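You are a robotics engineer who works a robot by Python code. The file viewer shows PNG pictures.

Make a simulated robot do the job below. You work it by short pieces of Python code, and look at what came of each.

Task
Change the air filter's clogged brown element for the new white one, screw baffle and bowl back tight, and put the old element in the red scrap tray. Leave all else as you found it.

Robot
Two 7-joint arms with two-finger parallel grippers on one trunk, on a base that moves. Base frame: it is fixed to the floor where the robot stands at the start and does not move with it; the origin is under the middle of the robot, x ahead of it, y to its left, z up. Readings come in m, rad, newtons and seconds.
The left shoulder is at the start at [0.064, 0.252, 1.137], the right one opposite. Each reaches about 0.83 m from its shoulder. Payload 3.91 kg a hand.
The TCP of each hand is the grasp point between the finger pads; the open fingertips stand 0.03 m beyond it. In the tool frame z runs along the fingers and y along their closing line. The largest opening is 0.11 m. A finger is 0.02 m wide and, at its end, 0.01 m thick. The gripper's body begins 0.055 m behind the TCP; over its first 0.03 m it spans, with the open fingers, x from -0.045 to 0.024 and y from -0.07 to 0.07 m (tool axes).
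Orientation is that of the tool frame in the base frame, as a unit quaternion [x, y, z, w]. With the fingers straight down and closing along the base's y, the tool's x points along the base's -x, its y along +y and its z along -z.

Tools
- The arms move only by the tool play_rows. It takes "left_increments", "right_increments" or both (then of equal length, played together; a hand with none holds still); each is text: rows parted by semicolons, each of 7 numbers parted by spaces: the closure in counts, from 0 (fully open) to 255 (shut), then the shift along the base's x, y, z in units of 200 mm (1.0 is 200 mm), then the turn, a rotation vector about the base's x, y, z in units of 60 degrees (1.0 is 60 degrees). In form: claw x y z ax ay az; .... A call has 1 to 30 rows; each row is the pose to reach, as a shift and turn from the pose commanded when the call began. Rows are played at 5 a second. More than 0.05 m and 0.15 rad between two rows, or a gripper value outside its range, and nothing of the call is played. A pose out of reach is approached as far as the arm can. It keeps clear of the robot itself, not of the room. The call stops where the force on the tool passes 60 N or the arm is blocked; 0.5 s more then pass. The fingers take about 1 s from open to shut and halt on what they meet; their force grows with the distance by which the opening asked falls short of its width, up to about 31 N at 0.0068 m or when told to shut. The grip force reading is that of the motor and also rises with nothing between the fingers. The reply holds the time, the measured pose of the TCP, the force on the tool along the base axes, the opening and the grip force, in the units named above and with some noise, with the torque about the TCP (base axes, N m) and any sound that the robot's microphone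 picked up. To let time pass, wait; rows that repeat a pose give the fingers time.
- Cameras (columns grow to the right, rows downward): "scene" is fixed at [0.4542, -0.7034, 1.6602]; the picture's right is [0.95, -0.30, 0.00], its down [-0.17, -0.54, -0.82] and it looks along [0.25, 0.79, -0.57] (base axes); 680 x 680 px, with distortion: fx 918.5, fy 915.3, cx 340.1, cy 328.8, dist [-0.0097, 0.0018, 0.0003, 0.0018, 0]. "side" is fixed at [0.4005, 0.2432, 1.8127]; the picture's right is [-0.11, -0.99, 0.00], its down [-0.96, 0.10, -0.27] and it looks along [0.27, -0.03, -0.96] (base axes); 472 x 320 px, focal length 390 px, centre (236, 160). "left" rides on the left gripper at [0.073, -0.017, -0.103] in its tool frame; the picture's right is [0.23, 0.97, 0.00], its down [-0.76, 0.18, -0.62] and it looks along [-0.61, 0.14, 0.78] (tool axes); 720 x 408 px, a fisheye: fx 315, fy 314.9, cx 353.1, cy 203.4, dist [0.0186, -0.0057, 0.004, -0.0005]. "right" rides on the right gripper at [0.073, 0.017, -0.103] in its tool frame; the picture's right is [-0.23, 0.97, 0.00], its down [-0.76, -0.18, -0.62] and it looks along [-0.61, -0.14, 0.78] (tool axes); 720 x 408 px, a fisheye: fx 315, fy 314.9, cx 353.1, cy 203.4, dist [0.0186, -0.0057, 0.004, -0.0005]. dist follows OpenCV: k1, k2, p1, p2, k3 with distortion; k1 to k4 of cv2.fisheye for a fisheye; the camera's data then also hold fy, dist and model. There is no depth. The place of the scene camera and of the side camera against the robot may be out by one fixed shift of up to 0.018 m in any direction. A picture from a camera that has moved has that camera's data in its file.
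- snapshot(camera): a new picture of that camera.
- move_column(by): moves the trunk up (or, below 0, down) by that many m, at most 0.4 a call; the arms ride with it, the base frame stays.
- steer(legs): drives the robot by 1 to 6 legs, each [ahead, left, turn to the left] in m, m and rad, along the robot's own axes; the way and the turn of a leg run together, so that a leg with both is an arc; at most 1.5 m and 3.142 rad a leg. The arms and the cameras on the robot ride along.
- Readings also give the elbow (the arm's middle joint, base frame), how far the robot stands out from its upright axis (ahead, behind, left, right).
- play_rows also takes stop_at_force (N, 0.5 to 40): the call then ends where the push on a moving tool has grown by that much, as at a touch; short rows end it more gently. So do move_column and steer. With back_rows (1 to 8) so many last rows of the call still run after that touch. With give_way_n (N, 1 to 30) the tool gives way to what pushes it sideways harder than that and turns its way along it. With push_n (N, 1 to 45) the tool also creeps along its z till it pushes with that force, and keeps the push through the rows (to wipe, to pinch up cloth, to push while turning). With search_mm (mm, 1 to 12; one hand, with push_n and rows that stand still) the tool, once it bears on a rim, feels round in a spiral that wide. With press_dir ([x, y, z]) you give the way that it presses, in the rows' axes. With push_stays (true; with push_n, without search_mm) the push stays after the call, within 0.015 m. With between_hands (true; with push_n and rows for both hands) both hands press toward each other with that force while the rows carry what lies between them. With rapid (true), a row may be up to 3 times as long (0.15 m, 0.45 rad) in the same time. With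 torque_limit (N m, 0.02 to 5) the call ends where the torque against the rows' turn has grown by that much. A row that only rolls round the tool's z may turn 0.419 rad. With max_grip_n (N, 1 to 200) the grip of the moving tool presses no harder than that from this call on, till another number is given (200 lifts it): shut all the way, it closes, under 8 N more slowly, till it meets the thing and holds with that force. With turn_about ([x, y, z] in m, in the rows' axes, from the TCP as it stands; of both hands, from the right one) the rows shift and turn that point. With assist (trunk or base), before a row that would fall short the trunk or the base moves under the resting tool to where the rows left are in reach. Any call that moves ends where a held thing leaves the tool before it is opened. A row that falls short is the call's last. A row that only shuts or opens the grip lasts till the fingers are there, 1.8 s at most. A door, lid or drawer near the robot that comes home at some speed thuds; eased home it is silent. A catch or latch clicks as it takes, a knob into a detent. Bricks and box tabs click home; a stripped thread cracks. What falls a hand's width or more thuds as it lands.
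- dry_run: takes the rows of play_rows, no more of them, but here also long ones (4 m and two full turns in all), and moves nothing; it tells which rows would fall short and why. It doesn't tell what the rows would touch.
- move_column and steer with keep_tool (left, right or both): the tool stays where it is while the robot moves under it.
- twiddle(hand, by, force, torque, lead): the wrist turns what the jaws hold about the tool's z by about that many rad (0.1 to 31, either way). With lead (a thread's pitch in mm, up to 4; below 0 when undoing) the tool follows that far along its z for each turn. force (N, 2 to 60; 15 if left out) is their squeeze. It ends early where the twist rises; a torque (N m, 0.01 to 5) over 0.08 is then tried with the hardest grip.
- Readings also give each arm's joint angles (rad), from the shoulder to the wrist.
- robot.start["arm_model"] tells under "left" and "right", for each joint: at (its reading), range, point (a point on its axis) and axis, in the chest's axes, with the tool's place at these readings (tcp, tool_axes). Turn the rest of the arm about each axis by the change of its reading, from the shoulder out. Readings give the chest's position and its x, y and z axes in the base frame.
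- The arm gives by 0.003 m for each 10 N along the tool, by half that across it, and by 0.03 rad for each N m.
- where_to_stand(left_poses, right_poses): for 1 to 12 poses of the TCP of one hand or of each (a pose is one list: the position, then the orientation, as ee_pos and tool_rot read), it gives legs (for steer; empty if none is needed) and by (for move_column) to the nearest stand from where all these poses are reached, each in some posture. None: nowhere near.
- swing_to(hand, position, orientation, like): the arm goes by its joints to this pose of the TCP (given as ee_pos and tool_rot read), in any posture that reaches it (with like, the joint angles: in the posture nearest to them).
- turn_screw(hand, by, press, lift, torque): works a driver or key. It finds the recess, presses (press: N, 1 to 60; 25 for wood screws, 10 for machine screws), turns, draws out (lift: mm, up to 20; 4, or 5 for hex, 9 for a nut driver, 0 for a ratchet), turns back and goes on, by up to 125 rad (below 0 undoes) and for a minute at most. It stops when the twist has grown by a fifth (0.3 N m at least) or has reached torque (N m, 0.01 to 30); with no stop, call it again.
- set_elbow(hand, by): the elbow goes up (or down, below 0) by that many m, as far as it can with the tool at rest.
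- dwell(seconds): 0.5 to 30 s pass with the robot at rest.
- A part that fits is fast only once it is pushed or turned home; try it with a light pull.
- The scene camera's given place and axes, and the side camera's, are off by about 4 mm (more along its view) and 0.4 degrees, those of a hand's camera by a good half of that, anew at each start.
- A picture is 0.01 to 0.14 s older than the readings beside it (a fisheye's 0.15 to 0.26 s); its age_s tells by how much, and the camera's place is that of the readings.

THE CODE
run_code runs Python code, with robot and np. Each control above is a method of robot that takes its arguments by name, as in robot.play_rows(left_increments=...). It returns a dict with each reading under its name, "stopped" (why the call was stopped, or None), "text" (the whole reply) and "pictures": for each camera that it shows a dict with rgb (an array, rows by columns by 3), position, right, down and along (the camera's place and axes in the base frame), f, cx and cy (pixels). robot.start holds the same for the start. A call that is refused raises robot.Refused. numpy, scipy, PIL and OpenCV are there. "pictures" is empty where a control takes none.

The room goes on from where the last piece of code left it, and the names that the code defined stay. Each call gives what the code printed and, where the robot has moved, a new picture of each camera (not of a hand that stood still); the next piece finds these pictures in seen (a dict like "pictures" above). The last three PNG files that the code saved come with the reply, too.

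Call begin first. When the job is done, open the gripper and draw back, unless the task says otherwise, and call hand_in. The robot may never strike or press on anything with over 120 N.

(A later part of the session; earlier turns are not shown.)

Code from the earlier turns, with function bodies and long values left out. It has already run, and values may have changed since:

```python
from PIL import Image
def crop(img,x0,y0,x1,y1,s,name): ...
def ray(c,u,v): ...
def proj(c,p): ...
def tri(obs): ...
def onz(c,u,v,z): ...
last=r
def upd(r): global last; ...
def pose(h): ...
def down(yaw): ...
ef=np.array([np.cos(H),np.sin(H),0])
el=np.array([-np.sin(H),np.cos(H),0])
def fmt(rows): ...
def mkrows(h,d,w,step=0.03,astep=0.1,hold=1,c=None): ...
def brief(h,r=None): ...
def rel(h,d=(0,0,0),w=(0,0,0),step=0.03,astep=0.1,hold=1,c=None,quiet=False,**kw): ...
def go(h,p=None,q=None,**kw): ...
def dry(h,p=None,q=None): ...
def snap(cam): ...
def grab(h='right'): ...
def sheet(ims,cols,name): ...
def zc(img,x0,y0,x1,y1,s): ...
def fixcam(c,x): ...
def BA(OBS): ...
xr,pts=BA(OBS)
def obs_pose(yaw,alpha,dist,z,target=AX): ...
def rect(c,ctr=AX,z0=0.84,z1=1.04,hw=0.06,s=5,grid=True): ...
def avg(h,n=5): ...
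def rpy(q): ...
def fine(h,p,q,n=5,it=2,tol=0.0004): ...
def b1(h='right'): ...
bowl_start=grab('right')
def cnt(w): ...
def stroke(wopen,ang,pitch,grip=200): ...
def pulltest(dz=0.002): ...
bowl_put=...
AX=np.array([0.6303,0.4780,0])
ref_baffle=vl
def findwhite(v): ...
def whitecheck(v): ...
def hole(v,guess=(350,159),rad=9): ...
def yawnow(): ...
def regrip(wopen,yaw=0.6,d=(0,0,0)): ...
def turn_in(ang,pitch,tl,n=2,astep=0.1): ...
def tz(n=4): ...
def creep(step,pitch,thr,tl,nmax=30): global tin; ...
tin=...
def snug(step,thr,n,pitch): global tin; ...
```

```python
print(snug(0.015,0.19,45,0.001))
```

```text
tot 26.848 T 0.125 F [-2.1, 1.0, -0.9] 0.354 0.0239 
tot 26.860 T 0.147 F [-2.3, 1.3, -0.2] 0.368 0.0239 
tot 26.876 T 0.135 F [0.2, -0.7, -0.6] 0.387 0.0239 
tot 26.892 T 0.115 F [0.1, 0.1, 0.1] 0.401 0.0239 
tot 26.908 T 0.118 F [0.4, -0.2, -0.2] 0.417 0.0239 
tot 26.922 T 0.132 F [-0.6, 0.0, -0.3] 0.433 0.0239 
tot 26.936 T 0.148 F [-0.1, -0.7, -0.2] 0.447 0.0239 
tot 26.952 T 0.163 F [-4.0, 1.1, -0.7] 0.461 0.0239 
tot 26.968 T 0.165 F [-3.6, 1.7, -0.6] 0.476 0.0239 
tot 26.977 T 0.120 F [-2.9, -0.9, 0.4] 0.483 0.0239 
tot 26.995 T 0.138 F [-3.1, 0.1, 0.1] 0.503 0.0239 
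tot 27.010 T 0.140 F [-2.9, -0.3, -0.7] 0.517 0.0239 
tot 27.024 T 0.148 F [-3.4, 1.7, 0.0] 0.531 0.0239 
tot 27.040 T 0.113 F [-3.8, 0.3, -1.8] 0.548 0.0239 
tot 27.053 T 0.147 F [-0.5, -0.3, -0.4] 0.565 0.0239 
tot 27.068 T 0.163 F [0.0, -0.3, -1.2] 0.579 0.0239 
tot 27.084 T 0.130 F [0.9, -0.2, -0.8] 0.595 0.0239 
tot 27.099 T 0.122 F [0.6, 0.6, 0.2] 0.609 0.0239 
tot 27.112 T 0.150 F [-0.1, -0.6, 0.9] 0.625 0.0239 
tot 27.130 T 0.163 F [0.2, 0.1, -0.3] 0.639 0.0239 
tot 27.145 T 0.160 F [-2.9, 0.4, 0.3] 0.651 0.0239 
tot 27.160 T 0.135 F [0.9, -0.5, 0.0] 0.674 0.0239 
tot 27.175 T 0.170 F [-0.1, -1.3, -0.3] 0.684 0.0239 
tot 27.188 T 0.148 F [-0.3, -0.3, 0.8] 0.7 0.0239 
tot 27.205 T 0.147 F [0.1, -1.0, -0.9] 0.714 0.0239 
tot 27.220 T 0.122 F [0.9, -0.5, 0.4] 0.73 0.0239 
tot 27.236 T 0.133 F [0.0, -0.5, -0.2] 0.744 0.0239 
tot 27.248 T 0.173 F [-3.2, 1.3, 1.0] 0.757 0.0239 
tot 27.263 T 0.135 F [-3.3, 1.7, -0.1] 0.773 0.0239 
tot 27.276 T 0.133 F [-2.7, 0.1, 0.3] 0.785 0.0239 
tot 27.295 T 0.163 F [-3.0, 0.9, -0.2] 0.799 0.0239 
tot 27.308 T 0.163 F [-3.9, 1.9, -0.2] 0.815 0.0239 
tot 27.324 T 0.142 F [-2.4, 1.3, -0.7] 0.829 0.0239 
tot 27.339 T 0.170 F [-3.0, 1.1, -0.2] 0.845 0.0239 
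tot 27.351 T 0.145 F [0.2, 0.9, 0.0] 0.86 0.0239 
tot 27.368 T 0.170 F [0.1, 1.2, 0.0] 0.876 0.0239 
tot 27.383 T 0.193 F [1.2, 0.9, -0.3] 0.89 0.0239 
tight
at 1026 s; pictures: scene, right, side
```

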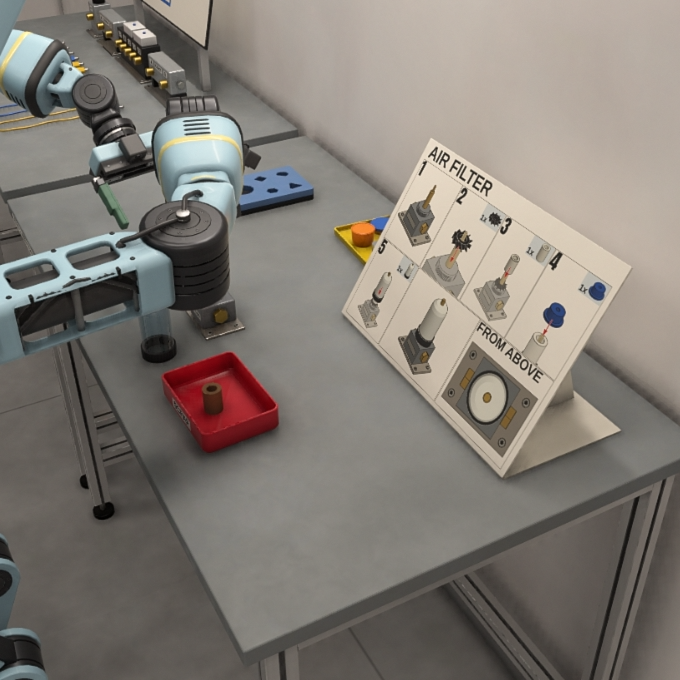

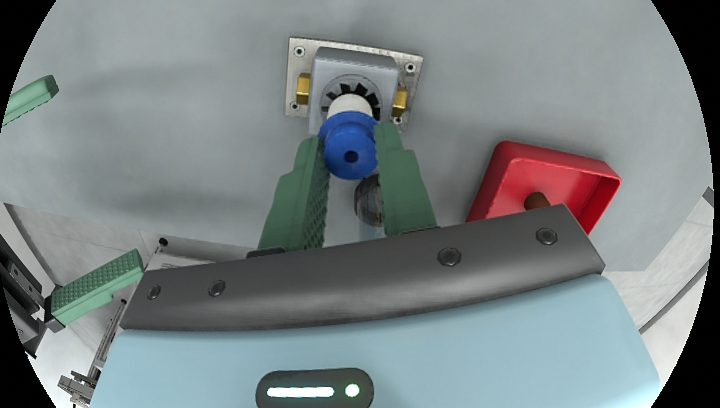

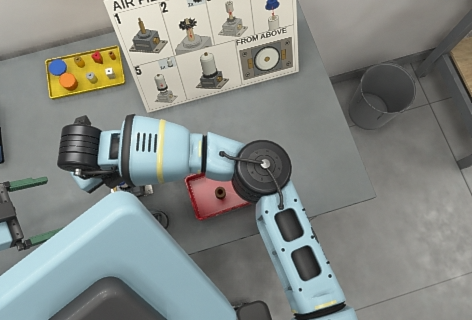

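```python
rel('right',w=[0,0,0.005],hold=1,quiet=True)
rel('right',c=cnt(0.045),hold=4,quiet=True);b1()
rel('right',d=[0,0,0.004],w=[0,0,-1.2-yawnow()],astep=0.12,hold=3,quiet=True);b1()
vl=grab('left')
sheet([rect(v,hw=0.03,z0=0.88,z1=0.98,s=9) for v in (ref_baffle,vl)],2,'a.png')
rel('right',d=[0,0,0.05],step=0.01,hold=1,quiet=True);b1()
BW=bowl_put[0]*[1,1,0]
go('right',BW+[0,0,1.03],down(0.1762),step=0.02,astep=0.12,hold=3,quiet=True,c=cnt(0.07));b1()
vq=grab('right')
print(proj(fixcam(vq,xr),BW+[0,0,0.952]))
crop(vq['rgb'],290,20,410,150,6,'b.png')
```

```text
p [0.6312 0.4775 0.9831] yaw -2.578 F [-0.2, 0.3, 0.2] T [-0.03, 0.01, 0.03] w 0.0452 j7 0.887  
p [0.6306 0.4769 0.9882] yaw -1.201 F [0.2, 0.3, -0.3] T [0.03, -0.01, -0.03] w 0.0452 j7 -0.485  
p [0.6301 0.4775 1.0386] yaw -1.203 F [0.1, 0.1, -0.2] T [0.01, 0.01, 0.0] w 0.0452 j7 -0.496  
p [0.5352 0.415  1.0302] yaw 0.178 F [0.2, -0.5, 1.0] T [-0.03, -0.01, 0.03] w 0.0699 j7 -1.527  
[[348.7053 109.2798]]
at 1037 s; pictures: scene, right, side, a.png, b.png
```

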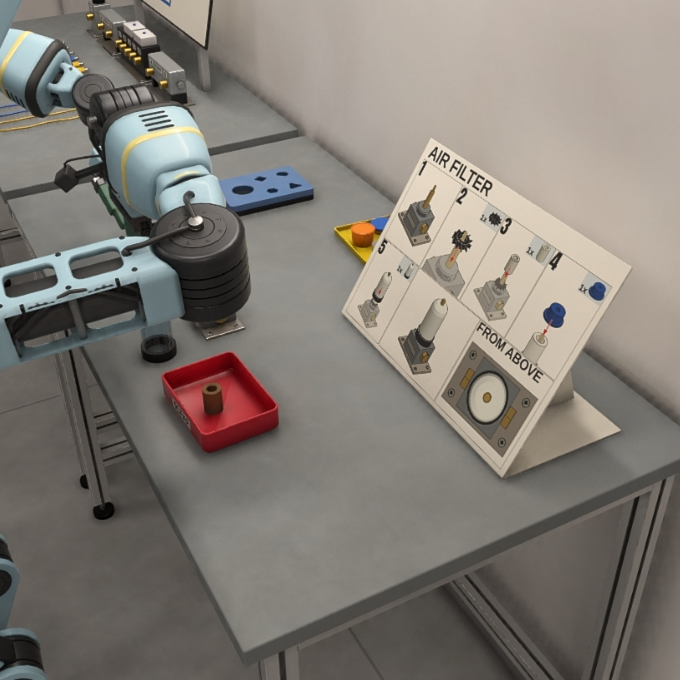

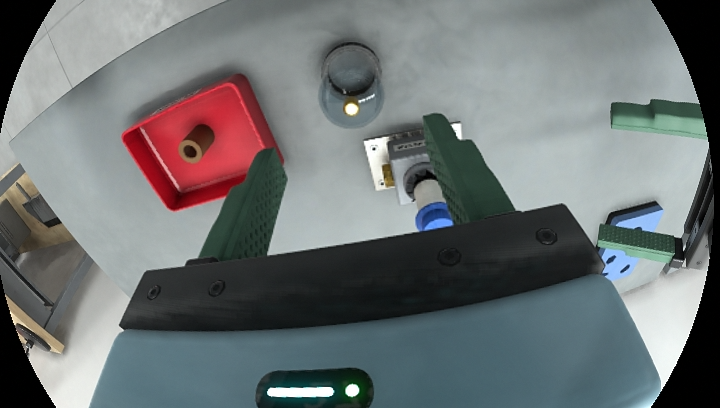

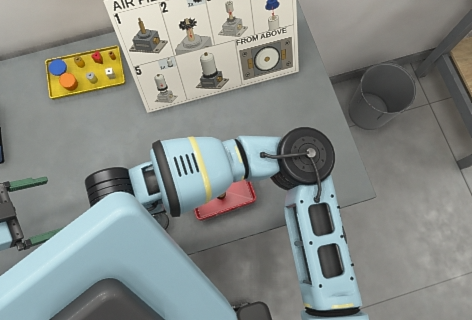

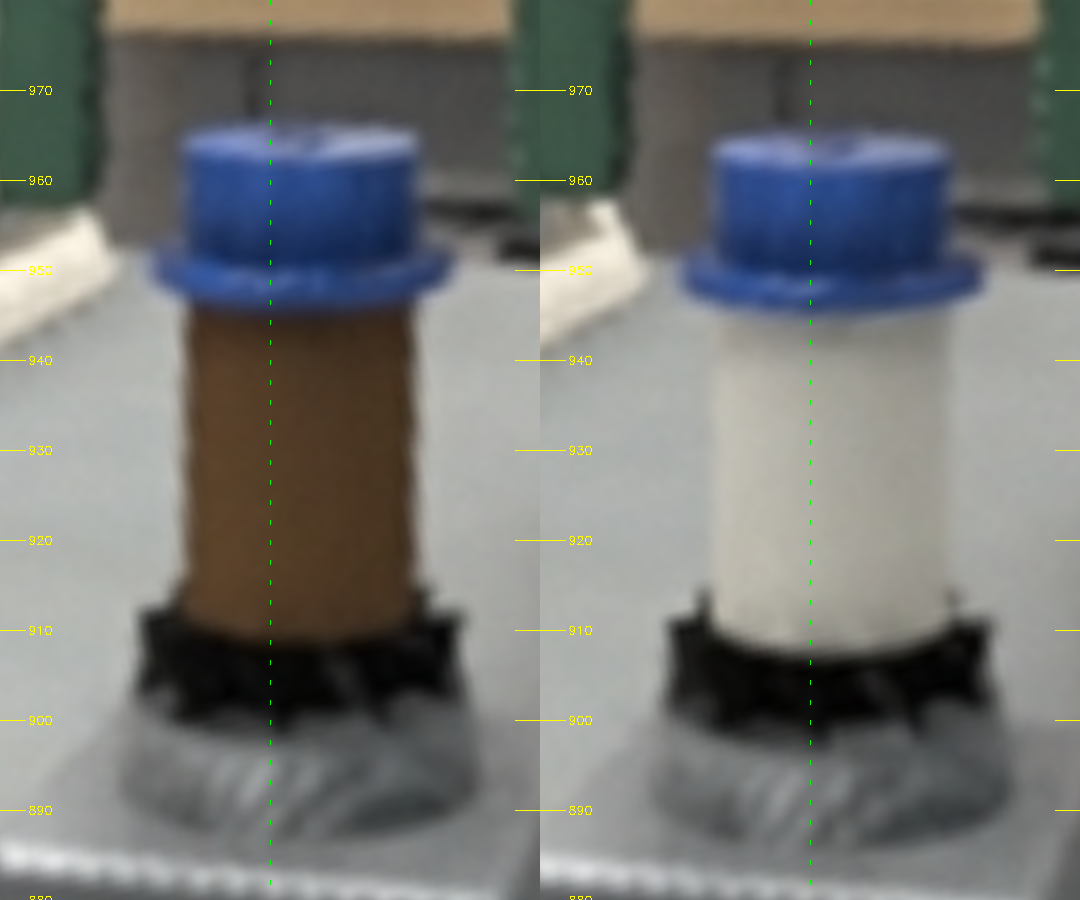

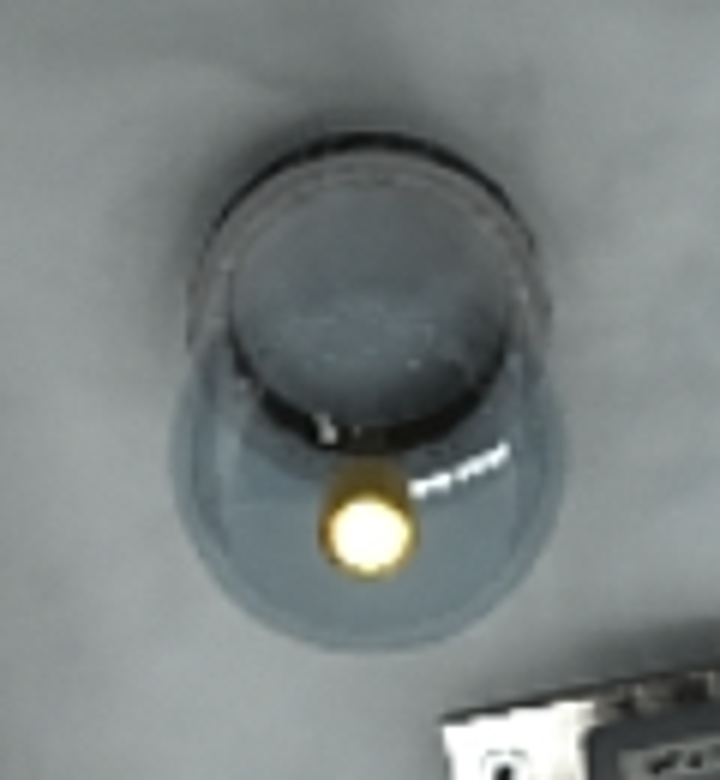

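```python
tp=onz(fixcam(vq,xr),290+367/6-.5,20+535/6-.5,0.952);print(tp)
go('right',[0.5353,0.4155,0.97],down(0.1762),step=0.008,hold=2,quiet=True,stop_at_force=3);b1()
go('right',[0.5353,0.4155,0.9112],down(0.1762),step=0.005,hold=3,quiet=True,stop_at_force=3);b1()
vq2=grab('right')
sheet([zc(v['rgb'],275,65,425,260,4) for v in (bowl_start,vq2)],2,'a.png')
```

```text
[0.535 0.416 0.952]
p [0.5346 0.4142 0.9698] yaw 0.178 F [-0.7, -0.3, -0.9] T [0.0, 0.01, 0.01] w 0.0699 j7 -1.525  
p [0.535  0.417  0.9102] yaw 0.178 F [-0.4, -0.4, -0.3] T [-0.01, 0.02, 0.0] w 0.0699 j7 -1.538
at 1043 s; pictures: scene, right, side, a.png
```

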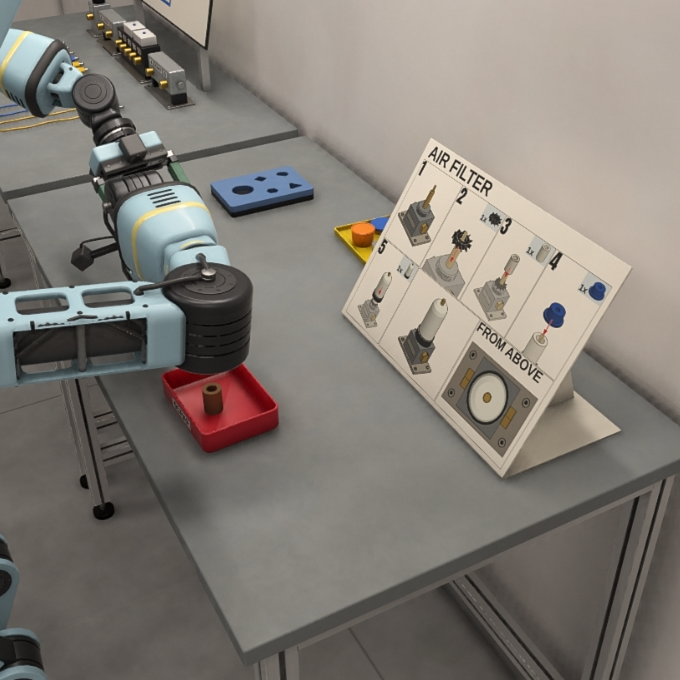

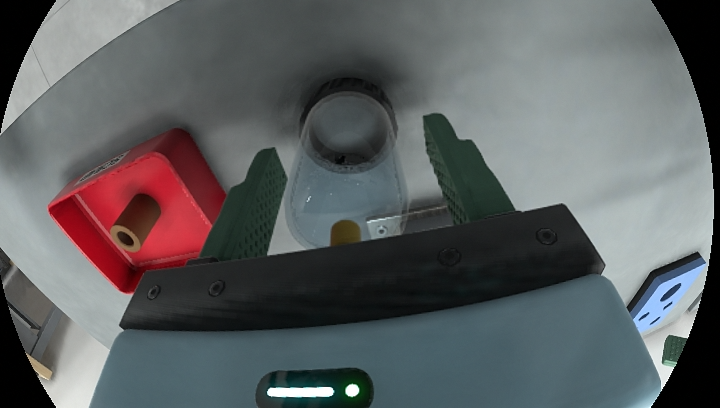

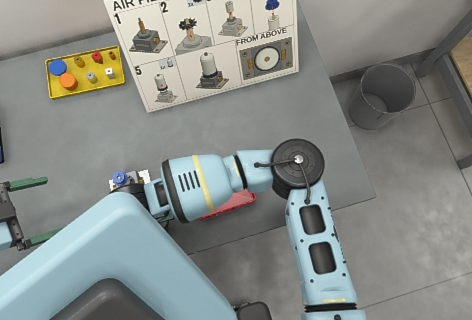

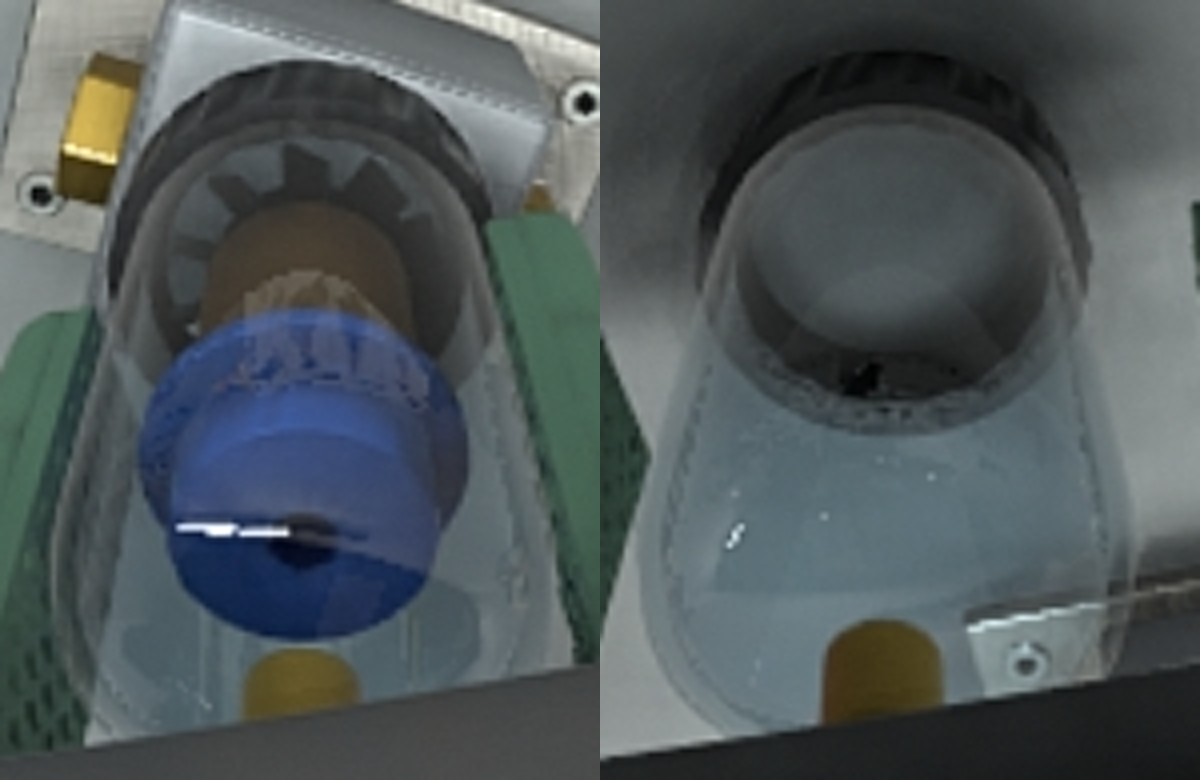

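```python
rel('right',d=-0.0008*ef-0.0013*el,hold=3,quiet=True);b1()
rel('right',c=cnt(0.053),hold=3,quiet=True)
rel('right',c=255,hold=6,max_grip_n=10,quiet=True);b1()
rel('right',c=255,hold=3,max_grip_n=200,quiet=True);b1()
assert 0.043<last['right_grip_width']<0.048
rel('right',d=[0,0,0.02],step=0.004,hold=1,quiet=True);b1()
rel('right',d=[0,0,0.12],step=0.015,hold=1,quiet=True);b1()
go('right',AX+[0,0,1.05],down(0.6),step=0.015,astep=0.08,hold=3,quiet=True);b1()
go('right',AX+[0,0,1.035],down(0.6),step=0.004,hold=3,quiet=True,stop_at_force=3);brief('right')
vl=grab('left');vr=grab('right')
Image.fromarray(rect(vl,hw=0.045,z0=0.88,z1=1.02,s=7)).save('a.png')
sheet([zc(v['rgb'],275,35,425,260,4) for v in (bowl_start,vr)],2,'b.png')
```

```text
p [0.5361 0.4152 0.91  ] yaw 0.178 F [-0.2, 0.3, -0.1] T [0.01, 0.0, -0.01] w 0.0699 j7 -1.532  
p [0.5362 0.4152 0.9098] yaw 0.176 F [0.2, 0.4, -0.3] T [-0.04, 0.03, -0.02] w 0.0459 j7 -1.532  
p [0.5362 0.4152 0.9098] yaw 0.176 F [-0.1, 0.1, 0.8] T [0.04, 0.01, 0.04] w 0.0455 j7 -1.532  
p [0.5372 0.4153 0.9313] yaw 0.176 F [-0.2, -0.9, -0.8] T [0.0, 0.03, 0.0] w 0.0455 j7 -1.529  
p [0.5361 0.4159 1.0529] yaw 0.176 F [0.4, -0.5, 0.3] T [-0.01, 0.0, -0.03] w 0.0455 j7 -1.531  
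p [0.6308 0.4776 1.0472] yaw 0.601 F [0.5, 0.4, -0.4] T [-0.01, 0.0, 0.04] w 0.0455 j7 -2.302  
right t 1055.6 p [0.6307 0.4784 1.0368] rpy [ 0.0026 -0.005   0.6011] F [0.4, 0.1, -1.4] T [0.0, 0.02, 0.02] w 0.0455 g 30.0 j7 -2.293 stop None
    ["right joints allow a turn about the tool's z of: [5.236, -0.698]"]
at 1057 s; pictures: scene, right, side, a.png, b.png
```

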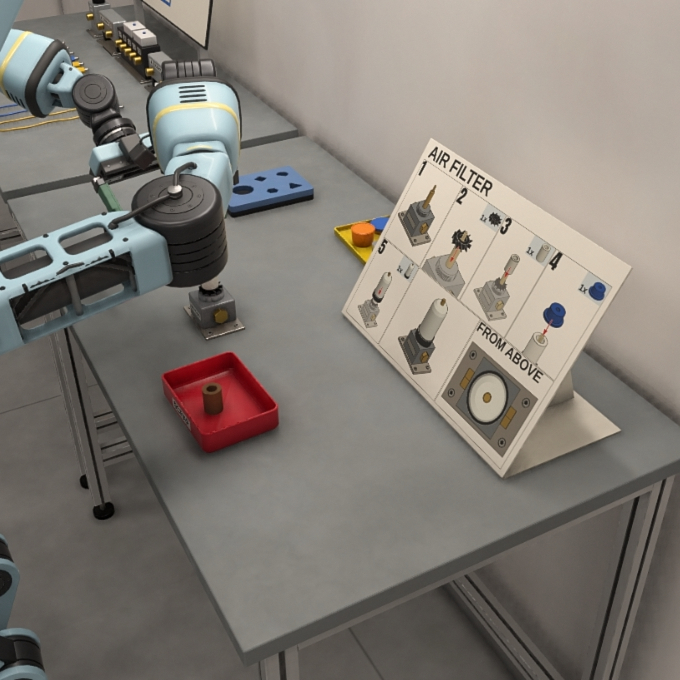

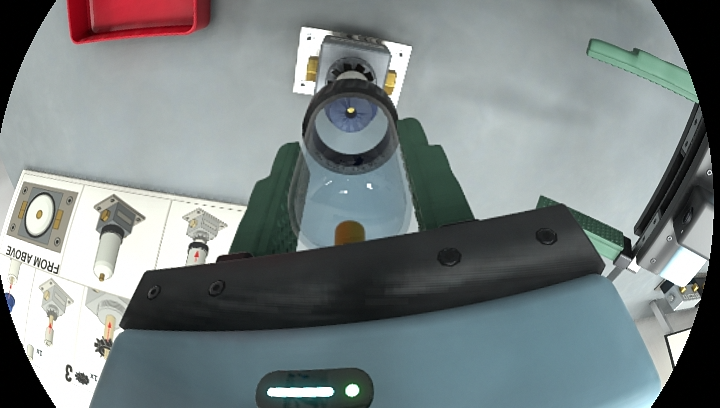

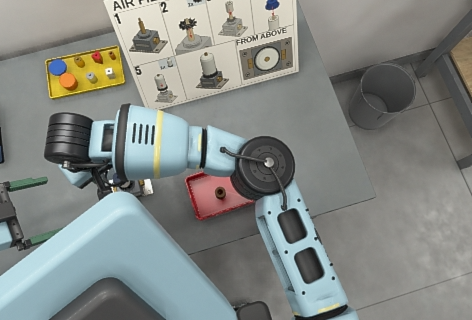

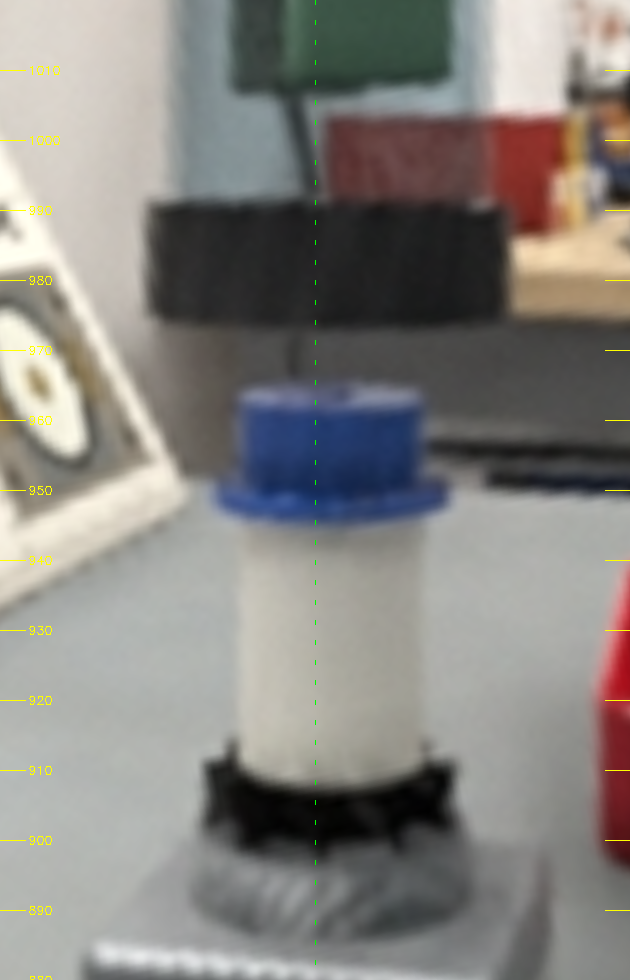

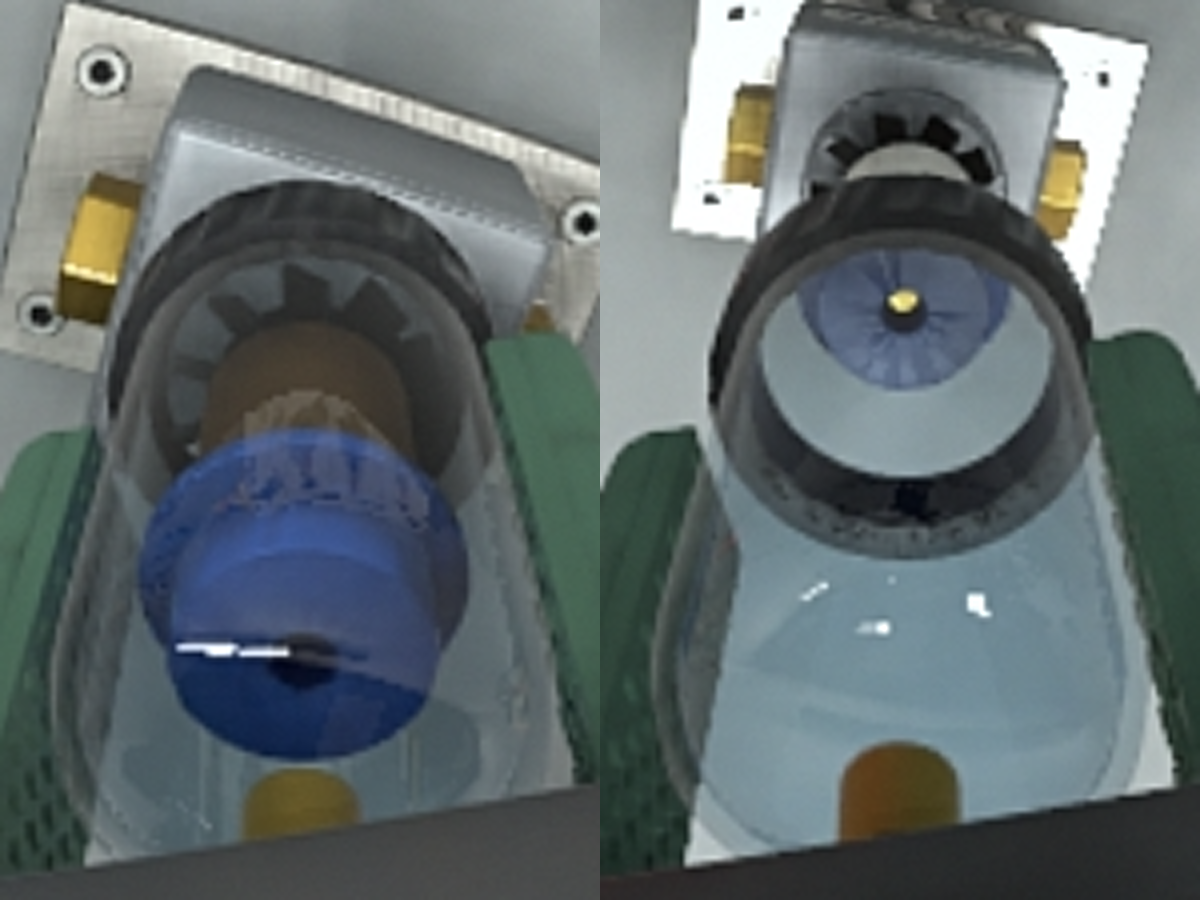

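```python
rel('right',d=[-0.0005,-0.0003,-0.02],w=[-0.002,0.004,0],step=0.002,hold=2,quiet=True,stop_at_force=3);brief('right')
if not last['stopped']:
    rel('right',d=[0,0,-0.04],step=0.002,hold=2,quiet=True,stop_at_force=3);brief('right')
va=grab('left')
if not last['stopped']:
    rel('right',d=[0,0,-0.021],step=0.0008,hold=2,quiet=True,stop_at_force=3);brief('right')
vl=grab('left');b1()
sheet([rect(v,hw=0.04,z0=0.87,z1=0.97,s=8) for v in (va,vl)],2,'a.png')
```

```text
right t 1059.4 p [0.6295 0.4776 1.0163] rpy [ 0.0026 -0.005   0.6011] F [0.3, 0.2, 0.0] T [0.01, 0.0, -0.02] w 0.0455 g 30.3 j7 -2.286 stop None
    ["right joints allow a turn about the tool's z of: [5.236, -0.698]"]
right t 1064.0 p [0.6288 0.4769 0.976 ] rpy [ 0.0026 -0.005   0.6011] F [0.2, 0.7, -0.9] T [0.02, 0.0, 0.0] w 0.0455 g 30.0 j7 -2.279 stop None
    ["right joints allow a turn about the tool's z of: [5.236, -0.698]"]
right t 1069.5 p [0.6307 0.4773 0.9608] rpy [ 0.002  -0.0069  0.6011] F [0.2, 0.4, 0.0] T [-0.07, 0.03, 0.03] w 0.0455 g 30.7 j7 -2.283 stop stopped in row 22 (right hand): the force on the tool changed by as much as was asked; the commanded pose now lies on the row's line, as far along as the tool got
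    ["right joints allow a turn about the tool's z of: [5.411, -0.698]", "stopped in row 22 (right hand): the force on the tool changed by as much as was asked; the commanded pose now lies on the row's line, as far along as the tool got"]
p [0.6307 0.4772 0.9608] yaw 0.601 F [3.2, 1.9, -0.3] T [-0.08, -0.2, 0.01] w 0.0455 j7 -2.281
at 1070 s; pictures: scene, right, side, a.png
```

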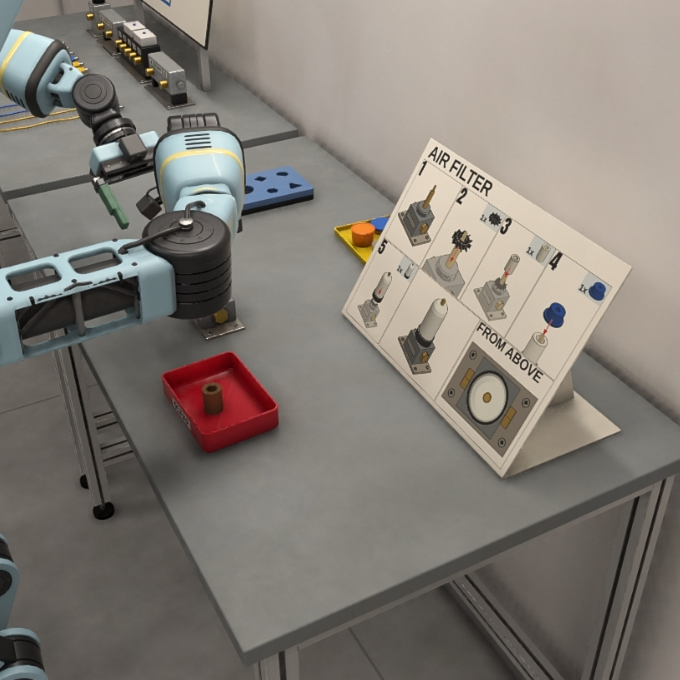

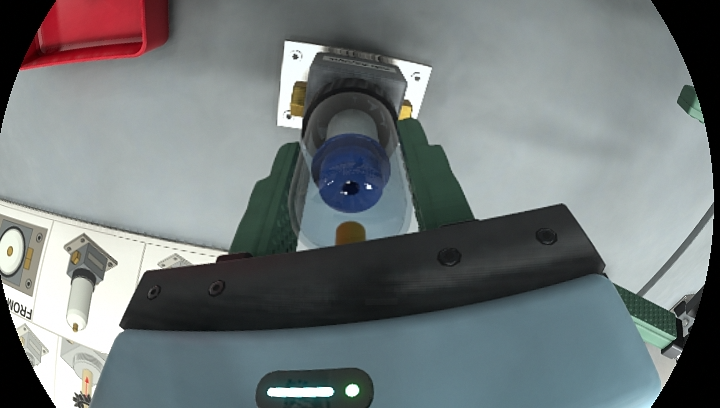

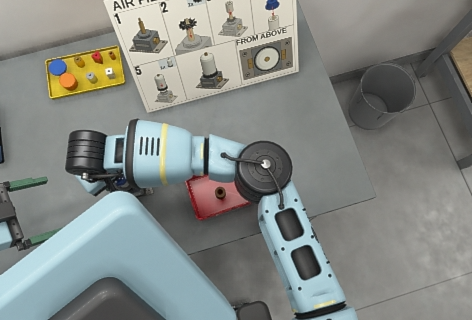

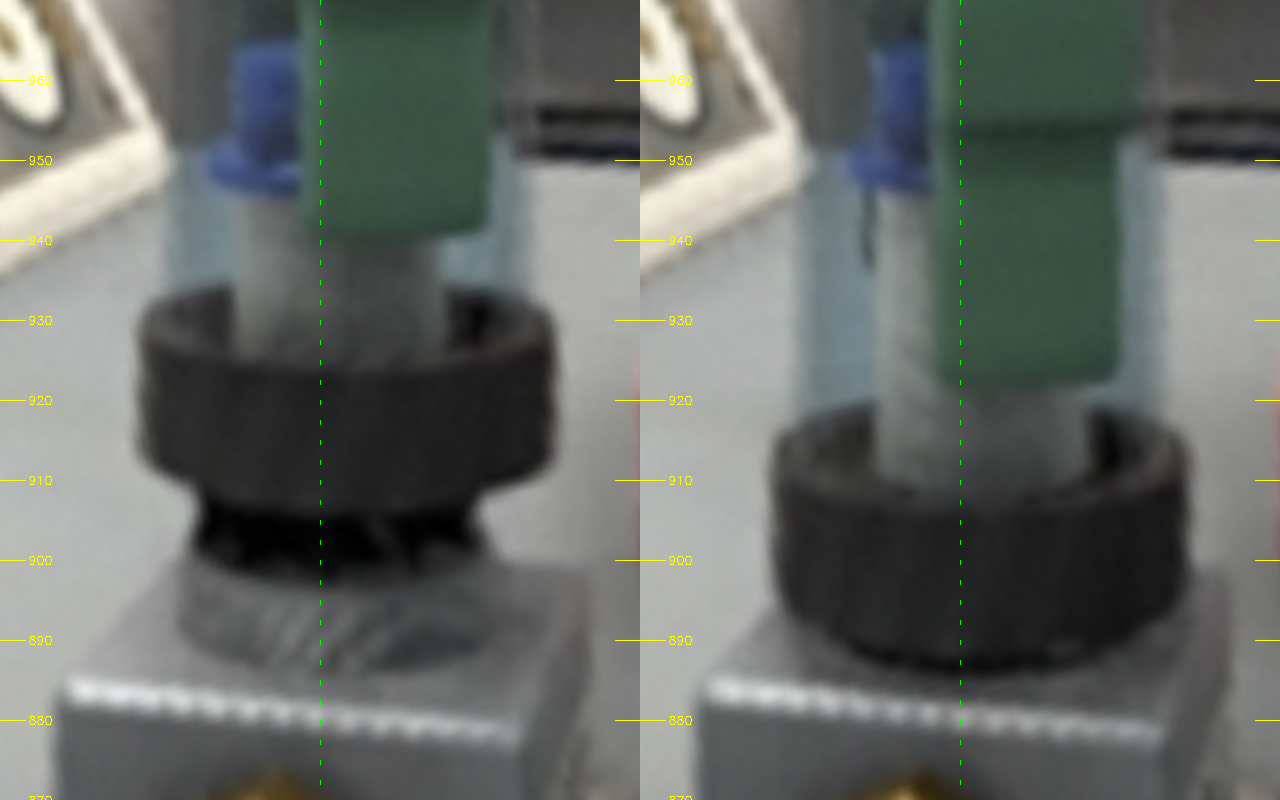

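```python
rel('right',d=[0.0004,0.0003,-0.0014],w=[-0.001,0.003,0],hold=4,quiet=True);brief('right')
tin=0
for i in range(5):
    y0=yawnow()
    rel('right',d=[0,0,-0.002*0.6/6.283],w=[0,0,-0.6],astep=0.08,hold=4,quiet=True,torque_limit=0.2); b1()
    tin+=y0-yawnow()
    if last['stopped']: break
print(tin)
if not last['stopped']:
    rel('right',d=[0,0,0.001],hold=4,quiet=True);b1()
    rel('right',d=[0,0,0.002],hold=5,quiet=True);b1(); print(last.get('right_mean force'))
    rel('right',d=[0,0,-0.0025],hold=4,quiet=True);b1()
vl=grab('left')
Image.fromarray(rect(vl,hw=0.04,z0=0.87,z1=0.97,s=8)).save('a.png')
```

```text
right t 1071.1 p [0.6307 0.4773 0.9608] rpy [ 0.0026 -0.005   0.6011] F [2.2, -1.5, 2.2] T [0.15, -0.27, -0.01] w 0.0455 g 29.8 j7 -2.285 stop None
    ["right joints allow a turn about the tool's z of: [5.411, -0.698]"]
p [0.6306 0.4773 0.9606] yaw 0.002 F [4.2, 2.1, 1.8] T [-0.16, -0.21, 0.04] w 0.0455 j7 -1.682  
p [0.6307 0.4774 0.9605] yaw -0.601 F [0.7, -0.4, 2.6] T [-0.1, -0.31, 0.02] w 0.0455 j7 -1.084  
p [0.6307 0.4775 0.9603] yaw -1.203 F [5.8, 1.5, 3.8] T [-0.44, 0.25, -0.06] w 0.0455 j7 -0.482  
p [0.6292 0.4772 0.9595] yaw -1.803 F [5.4, 0.5, 2.7] T [-0.38, 0.44, 0.02] w 0.0455 j7 0.117  
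p [0.6294 0.4772 0.9593] yaw -2.403 F [4.4, 2.2, 3.0] T [-0.03, 0.03, 0.07] w 0.0455 j7 0.714  
3.0036122268076806
p [0.6293 0.4772 0.9593] yaw -2.403 F [4.4, 2.0, 2.9] T [-0.03, 0.03, 0.03] w 0.0455 j7 0.714  
p [0.6294 0.4772 0.9593] yaw -2.403 F [4.8, 3.3, -1.5] T [-0.03, 0.02, 0.03] w 0.0455 j7 0.714  
[4.63, 2.41, -1.02]
p [0.6293 0.4772 0.9593] yaw -2.403 F [4.9, 3.0, 3.4] T [-0.05, -0.02, -0.01] w 0.0455 j7 0.714
at 1088 s; pictures: scene, right, side, a.png
```

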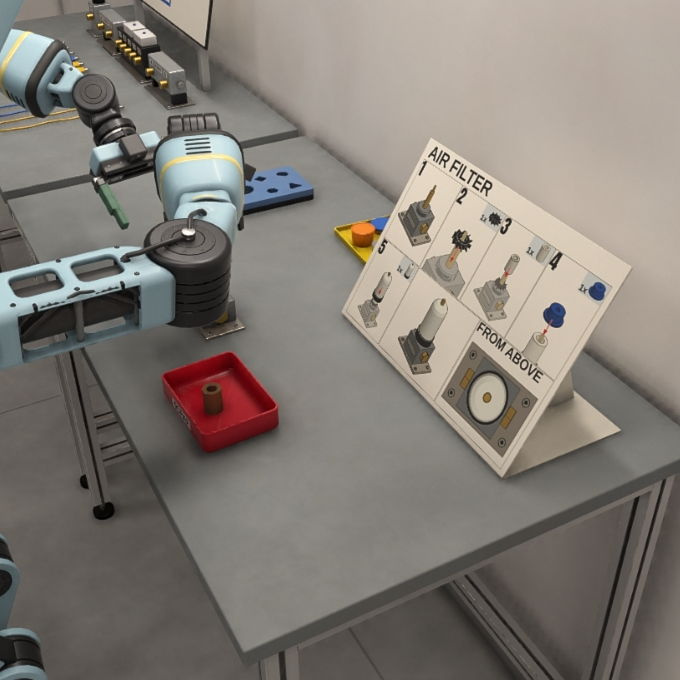

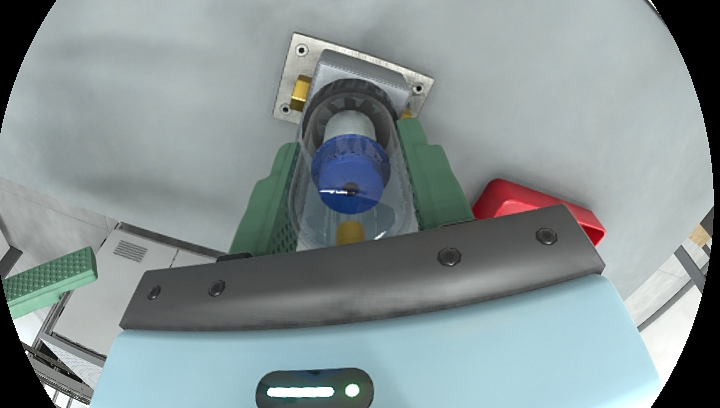

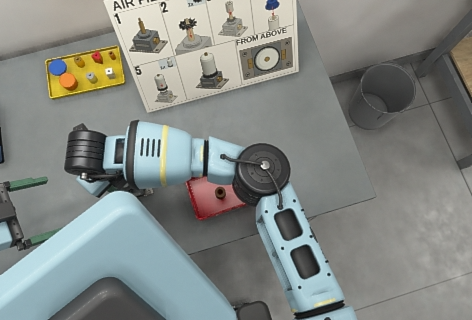

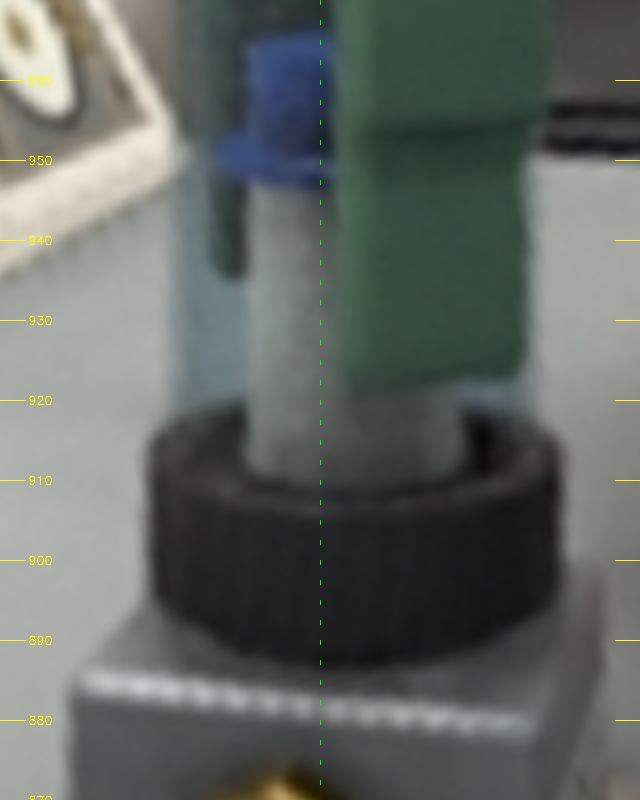

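```python
regrip(0.057,d=(0.0006,0.0003,0.0006))
t,st=turn_in(3.0,0.002,0.2); tin+=t; print('total',tin)
if not st:
    free=pulltest(0.003); print('free',free)
    if not free:
        for s in range(3):
            regrip(0.057)
            t,st=turn_in(3.0,0.002,0.2); tin+=t; print('total',tin)
            if st: break
vl=grab('left')
Image.fromarray(rect(vl,hw=0.04,z0=0.87,z1=0.97,s=8)).save('a.png')
```

```text
p [0.6294 0.479  0.9576] yaw 0.599 F [-0.6, 0.2, -1.1] T [-0.04, 0.02, 0.02] w 0.0451 j7 -2.29  
p [0.6301 0.4778 0.9583] yaw -0.904 F [2.8, -0.1, 0.9] T [-0.04, 0.03, 0.05] w 0.0451 j7 -0.782  
p [0.6291 0.4769 0.9585] yaw -2.401 F [0.2, 0.9, 0.1] T [0.01, -0.03, 0.02] w 0.0451 j7 0.717  
total 6.00346069520341
pull p [0.6292 0.4769 0.9585] yaw -2.401 F [-1.9, 0.5, -8.4] T [0.0, -0.02, -0.04] w 0.0451 j7 0.719  
free False
p [0.6296 0.4772 0.9587] yaw 0.601 F [0.2, 0.5, 0.5] T [-0.05, -0.03, 0.02] w 0.0448 j7 -2.29  
p [0.6295 0.4771 0.9583] yaw -0.904 F [0.9, -1.2, 3.8] T [-0.03, 0.0, 0.08] w 0.0448 j7 -0.78  
p [0.6294 0.4772 0.958 ] yaw -2.403 F [-0.4, -0.5, -0.1] T [0.01, 0.02, -0.02] w 0.0448 j7 0.716  
total 9.007804095872082
p [0.6311 0.4779 0.958 ] yaw 0.603 F [0.4, 0.0, 0.4] T [-0.02, 0.02, 0.01] w 0.0452 j7 -2.293  
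p [0.6309 0.4773 0.9576] yaw -0.896 F [0.9, -0.6, 3.6] T [0.01, 0.0, 0.0] w 0.0452 j7 -0.787  
p [0.6302 0.4784 0.9566] yaw -2.401 F [-1.0, -3.2, 1.8] T [0.01, 0.04, 0.04] w 0.0452 j7 0.712  
total 12.011471349234661
p [0.6295 0.4772 0.9568] yaw 0.605 F [-0.3, -0.2, 0.0] T [0.06, 0.01, 0.02] w 0.0453 j7 -2.293  
p [0.63   0.478  0.9564] yaw -0.900 F [-2.2, 1.3, -0.4] T [-0.01, -0.02, 0.03] w 0.0453 j7 -0.785  
p [0.6304 0.4783 0.9554] yaw -2.396 F [-0.2, 0.1, -0.6] T [0.0, -0.04, 0.0] w 0.0453 j7 0.707  
total 15.012590540459488
at 1151 s; pictures: scene, right, side, a.png
```

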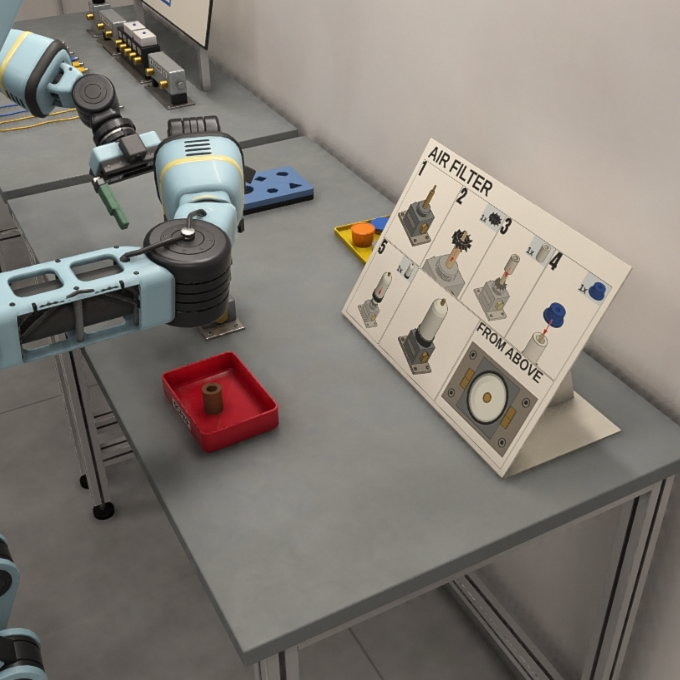

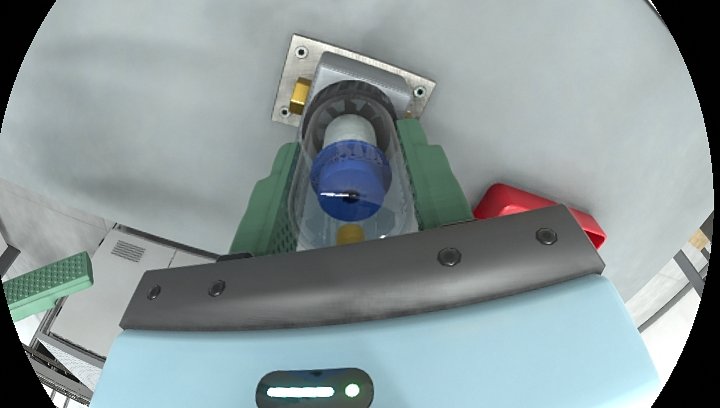

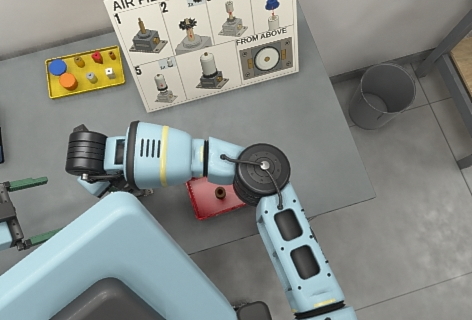

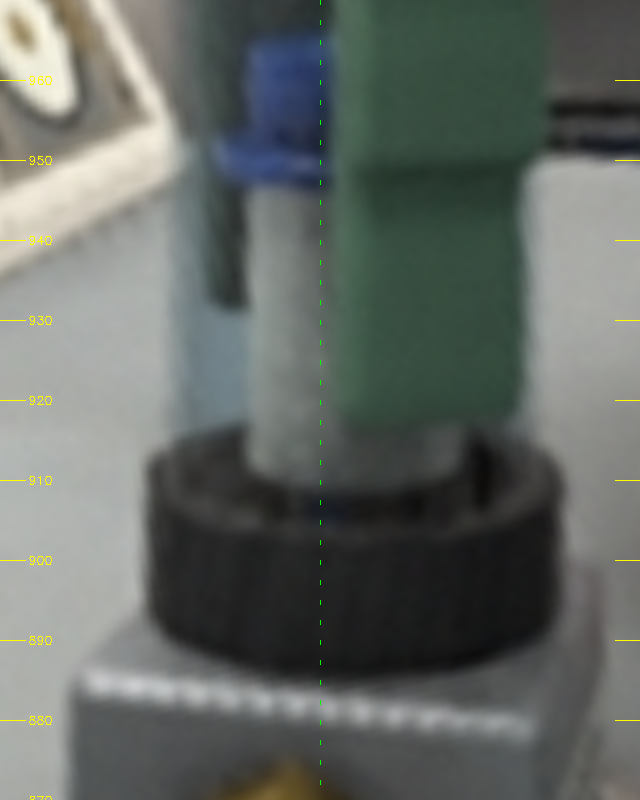

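```python
regrip(0.057)
res=creep(0.25,0.002,0.1,0.3); print(res)
if res=='range':
    regrip(0.057); res=creep(0.12,0.002,0.1,0.3); print(res)
```

```text
p [0.6304 0.4788 0.9549] yaw 0.597 F [0.5, -0.1, 0.7] T [0.0, -0.03, -0.02] w 0.0444 j7 -2.285  
tot 15.26 T 0.033 F [-0.2, 0.2, 0.0] z 0.9549 
tot 15.51 T 0.030 F [-0.4, -0.7, -0.4] z 0.9548 
tot 15.76 T 0.013 F [-0.1, 0.1, -0.3] z 0.9547 
tot 16.01 T 0.028 F [0.2, 0.4, 0.6] z 0.9547 
tot 16.26 T 0.017 F [-0.2, 0.2, 0.4] z 0.9546 
tot 16.51 T 0.022 F [0.3, -0.1, 0.7] z 0.9546 
tot 16.76 T 0.048 F [-0.7, 1.1, -0.9] z 0.9545 
tot 17.01 T 0.027 F [0.4, -0.1, 0.7] z 0.9544 
tot 17.26 T 0.050 F [-0.2, 1.1, -0.4] z 0.9544 
tot 17.51 T 0.033 F [-0.4, -0.5, 0.2] z 0.9545 
tot 17.76 T 0.025 F [-0.3, -0.2, -0.7] z 0.9545 
tot 18.01 T 0.030 F [-0.1, 0.5, -0.7] z 0.9544 
tot 18.26 T 0.053 F [0.2, -0.1, -0.1] z 0.9544 
range
p [0.63   0.478  0.9545] yaw 0.601 F [0.3, 0.3, 0.2] T [-0.04, 0.01, 0.03] w 0.045 j7 -2.288  
tot 18.37 T 0.030 F [0.2, 0.2, -0.7] z 0.9545 
tot 18.50 T 0.133 F [1.2, 0.4, -0.6] z 0.9545 
tight
at 1216 s; pictures: scene, right, side
```

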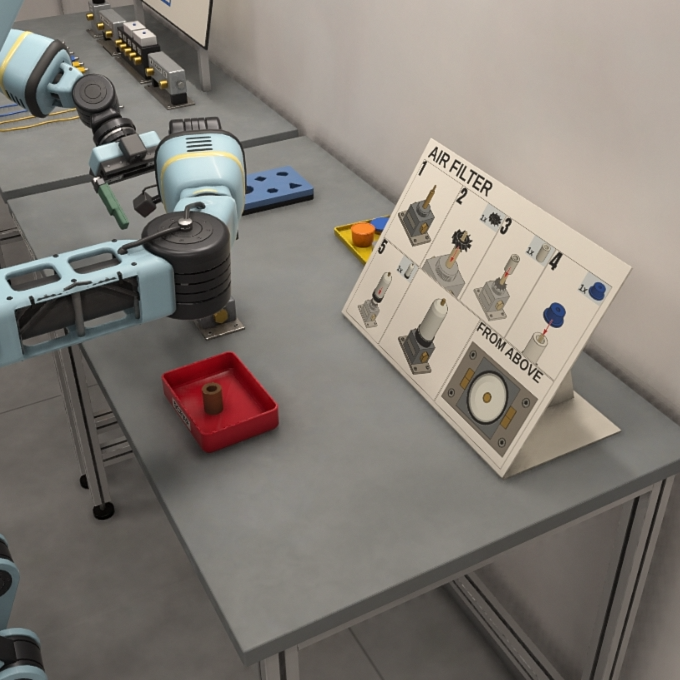

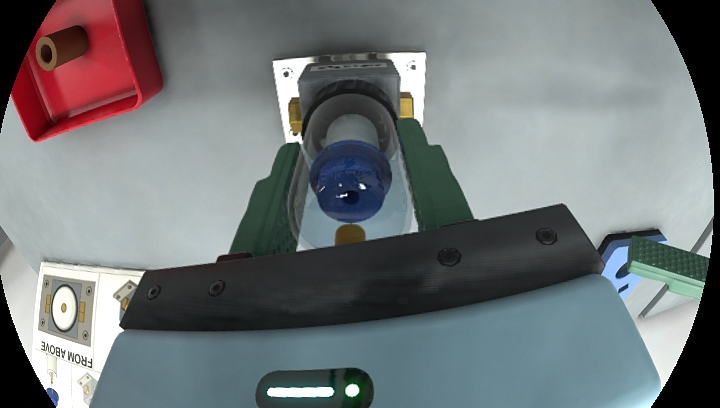

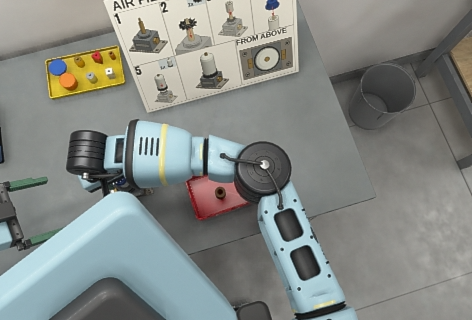

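```python
import os
fs=sorted(os.listdir('.')); print(len(fs)); print(fs[:400])
print(last['text'])
```

```text
10
['.link', '.mark', '.new', '.shown', 'a.png', 'b.png', 'c.png', 'now.json', 'pics', 'printed.txt']
clock: 1215.8
left_ee_pos: [0.5712, 0.6293, 0.9948]
left_tool_rot: [0.507, 0.742, -0.247, 0.363]
left_contact_force: [1.4, -0.7, 0.5]
left_mean force: [-0.27, 0.13, 0.02]
left_ft_torque: [0.03, -0.03, -0.01]
left_grip_width: 0.1098
left_grasp_force: 0.1
left_joint angles: [-0.565, 2.049, 0.78, 1.963, 2.613, -0.616, -1.236]
left_elbow: [0.2599, 0.9045, 1.2152]
right_ee_pos: [0.63, 0.4781, 0.9545]
right_tool_rot: [-0.18, 0.984, 0.001, -0.002]
right_contact_force: [1.2, 0.4, -0.6]
right_mean force: [-0.08, 0.06, -0.01]
right_ft_torque: [0.0, 0.04, 0.14]
right_grip_width: 0.045
right_grasp_force: 30.9
right_joint angles: [1.984, 0.026, -1.513, 1.306, -1.62, 1.614, -2.051]
right_elbow: [0.5632, 0.1783, 1.1307]
trunk travel left (down, up): [-0.407, 0.107]
robot x, y, heading: [0.1339, 0.3394, 0.181]
stands out: [0.559, 0.288, 0.616, 0.31]
chest position: [0.1782, 0.3415, 1.1532]
chest axes: [[0.8844, 0.1568, -0.4395], [-0.1745, 0.9846, 0.0], [0.4328, 0.0767, 0.8982]]
at 1216 s; pictures: none, as the robot has not moved
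```

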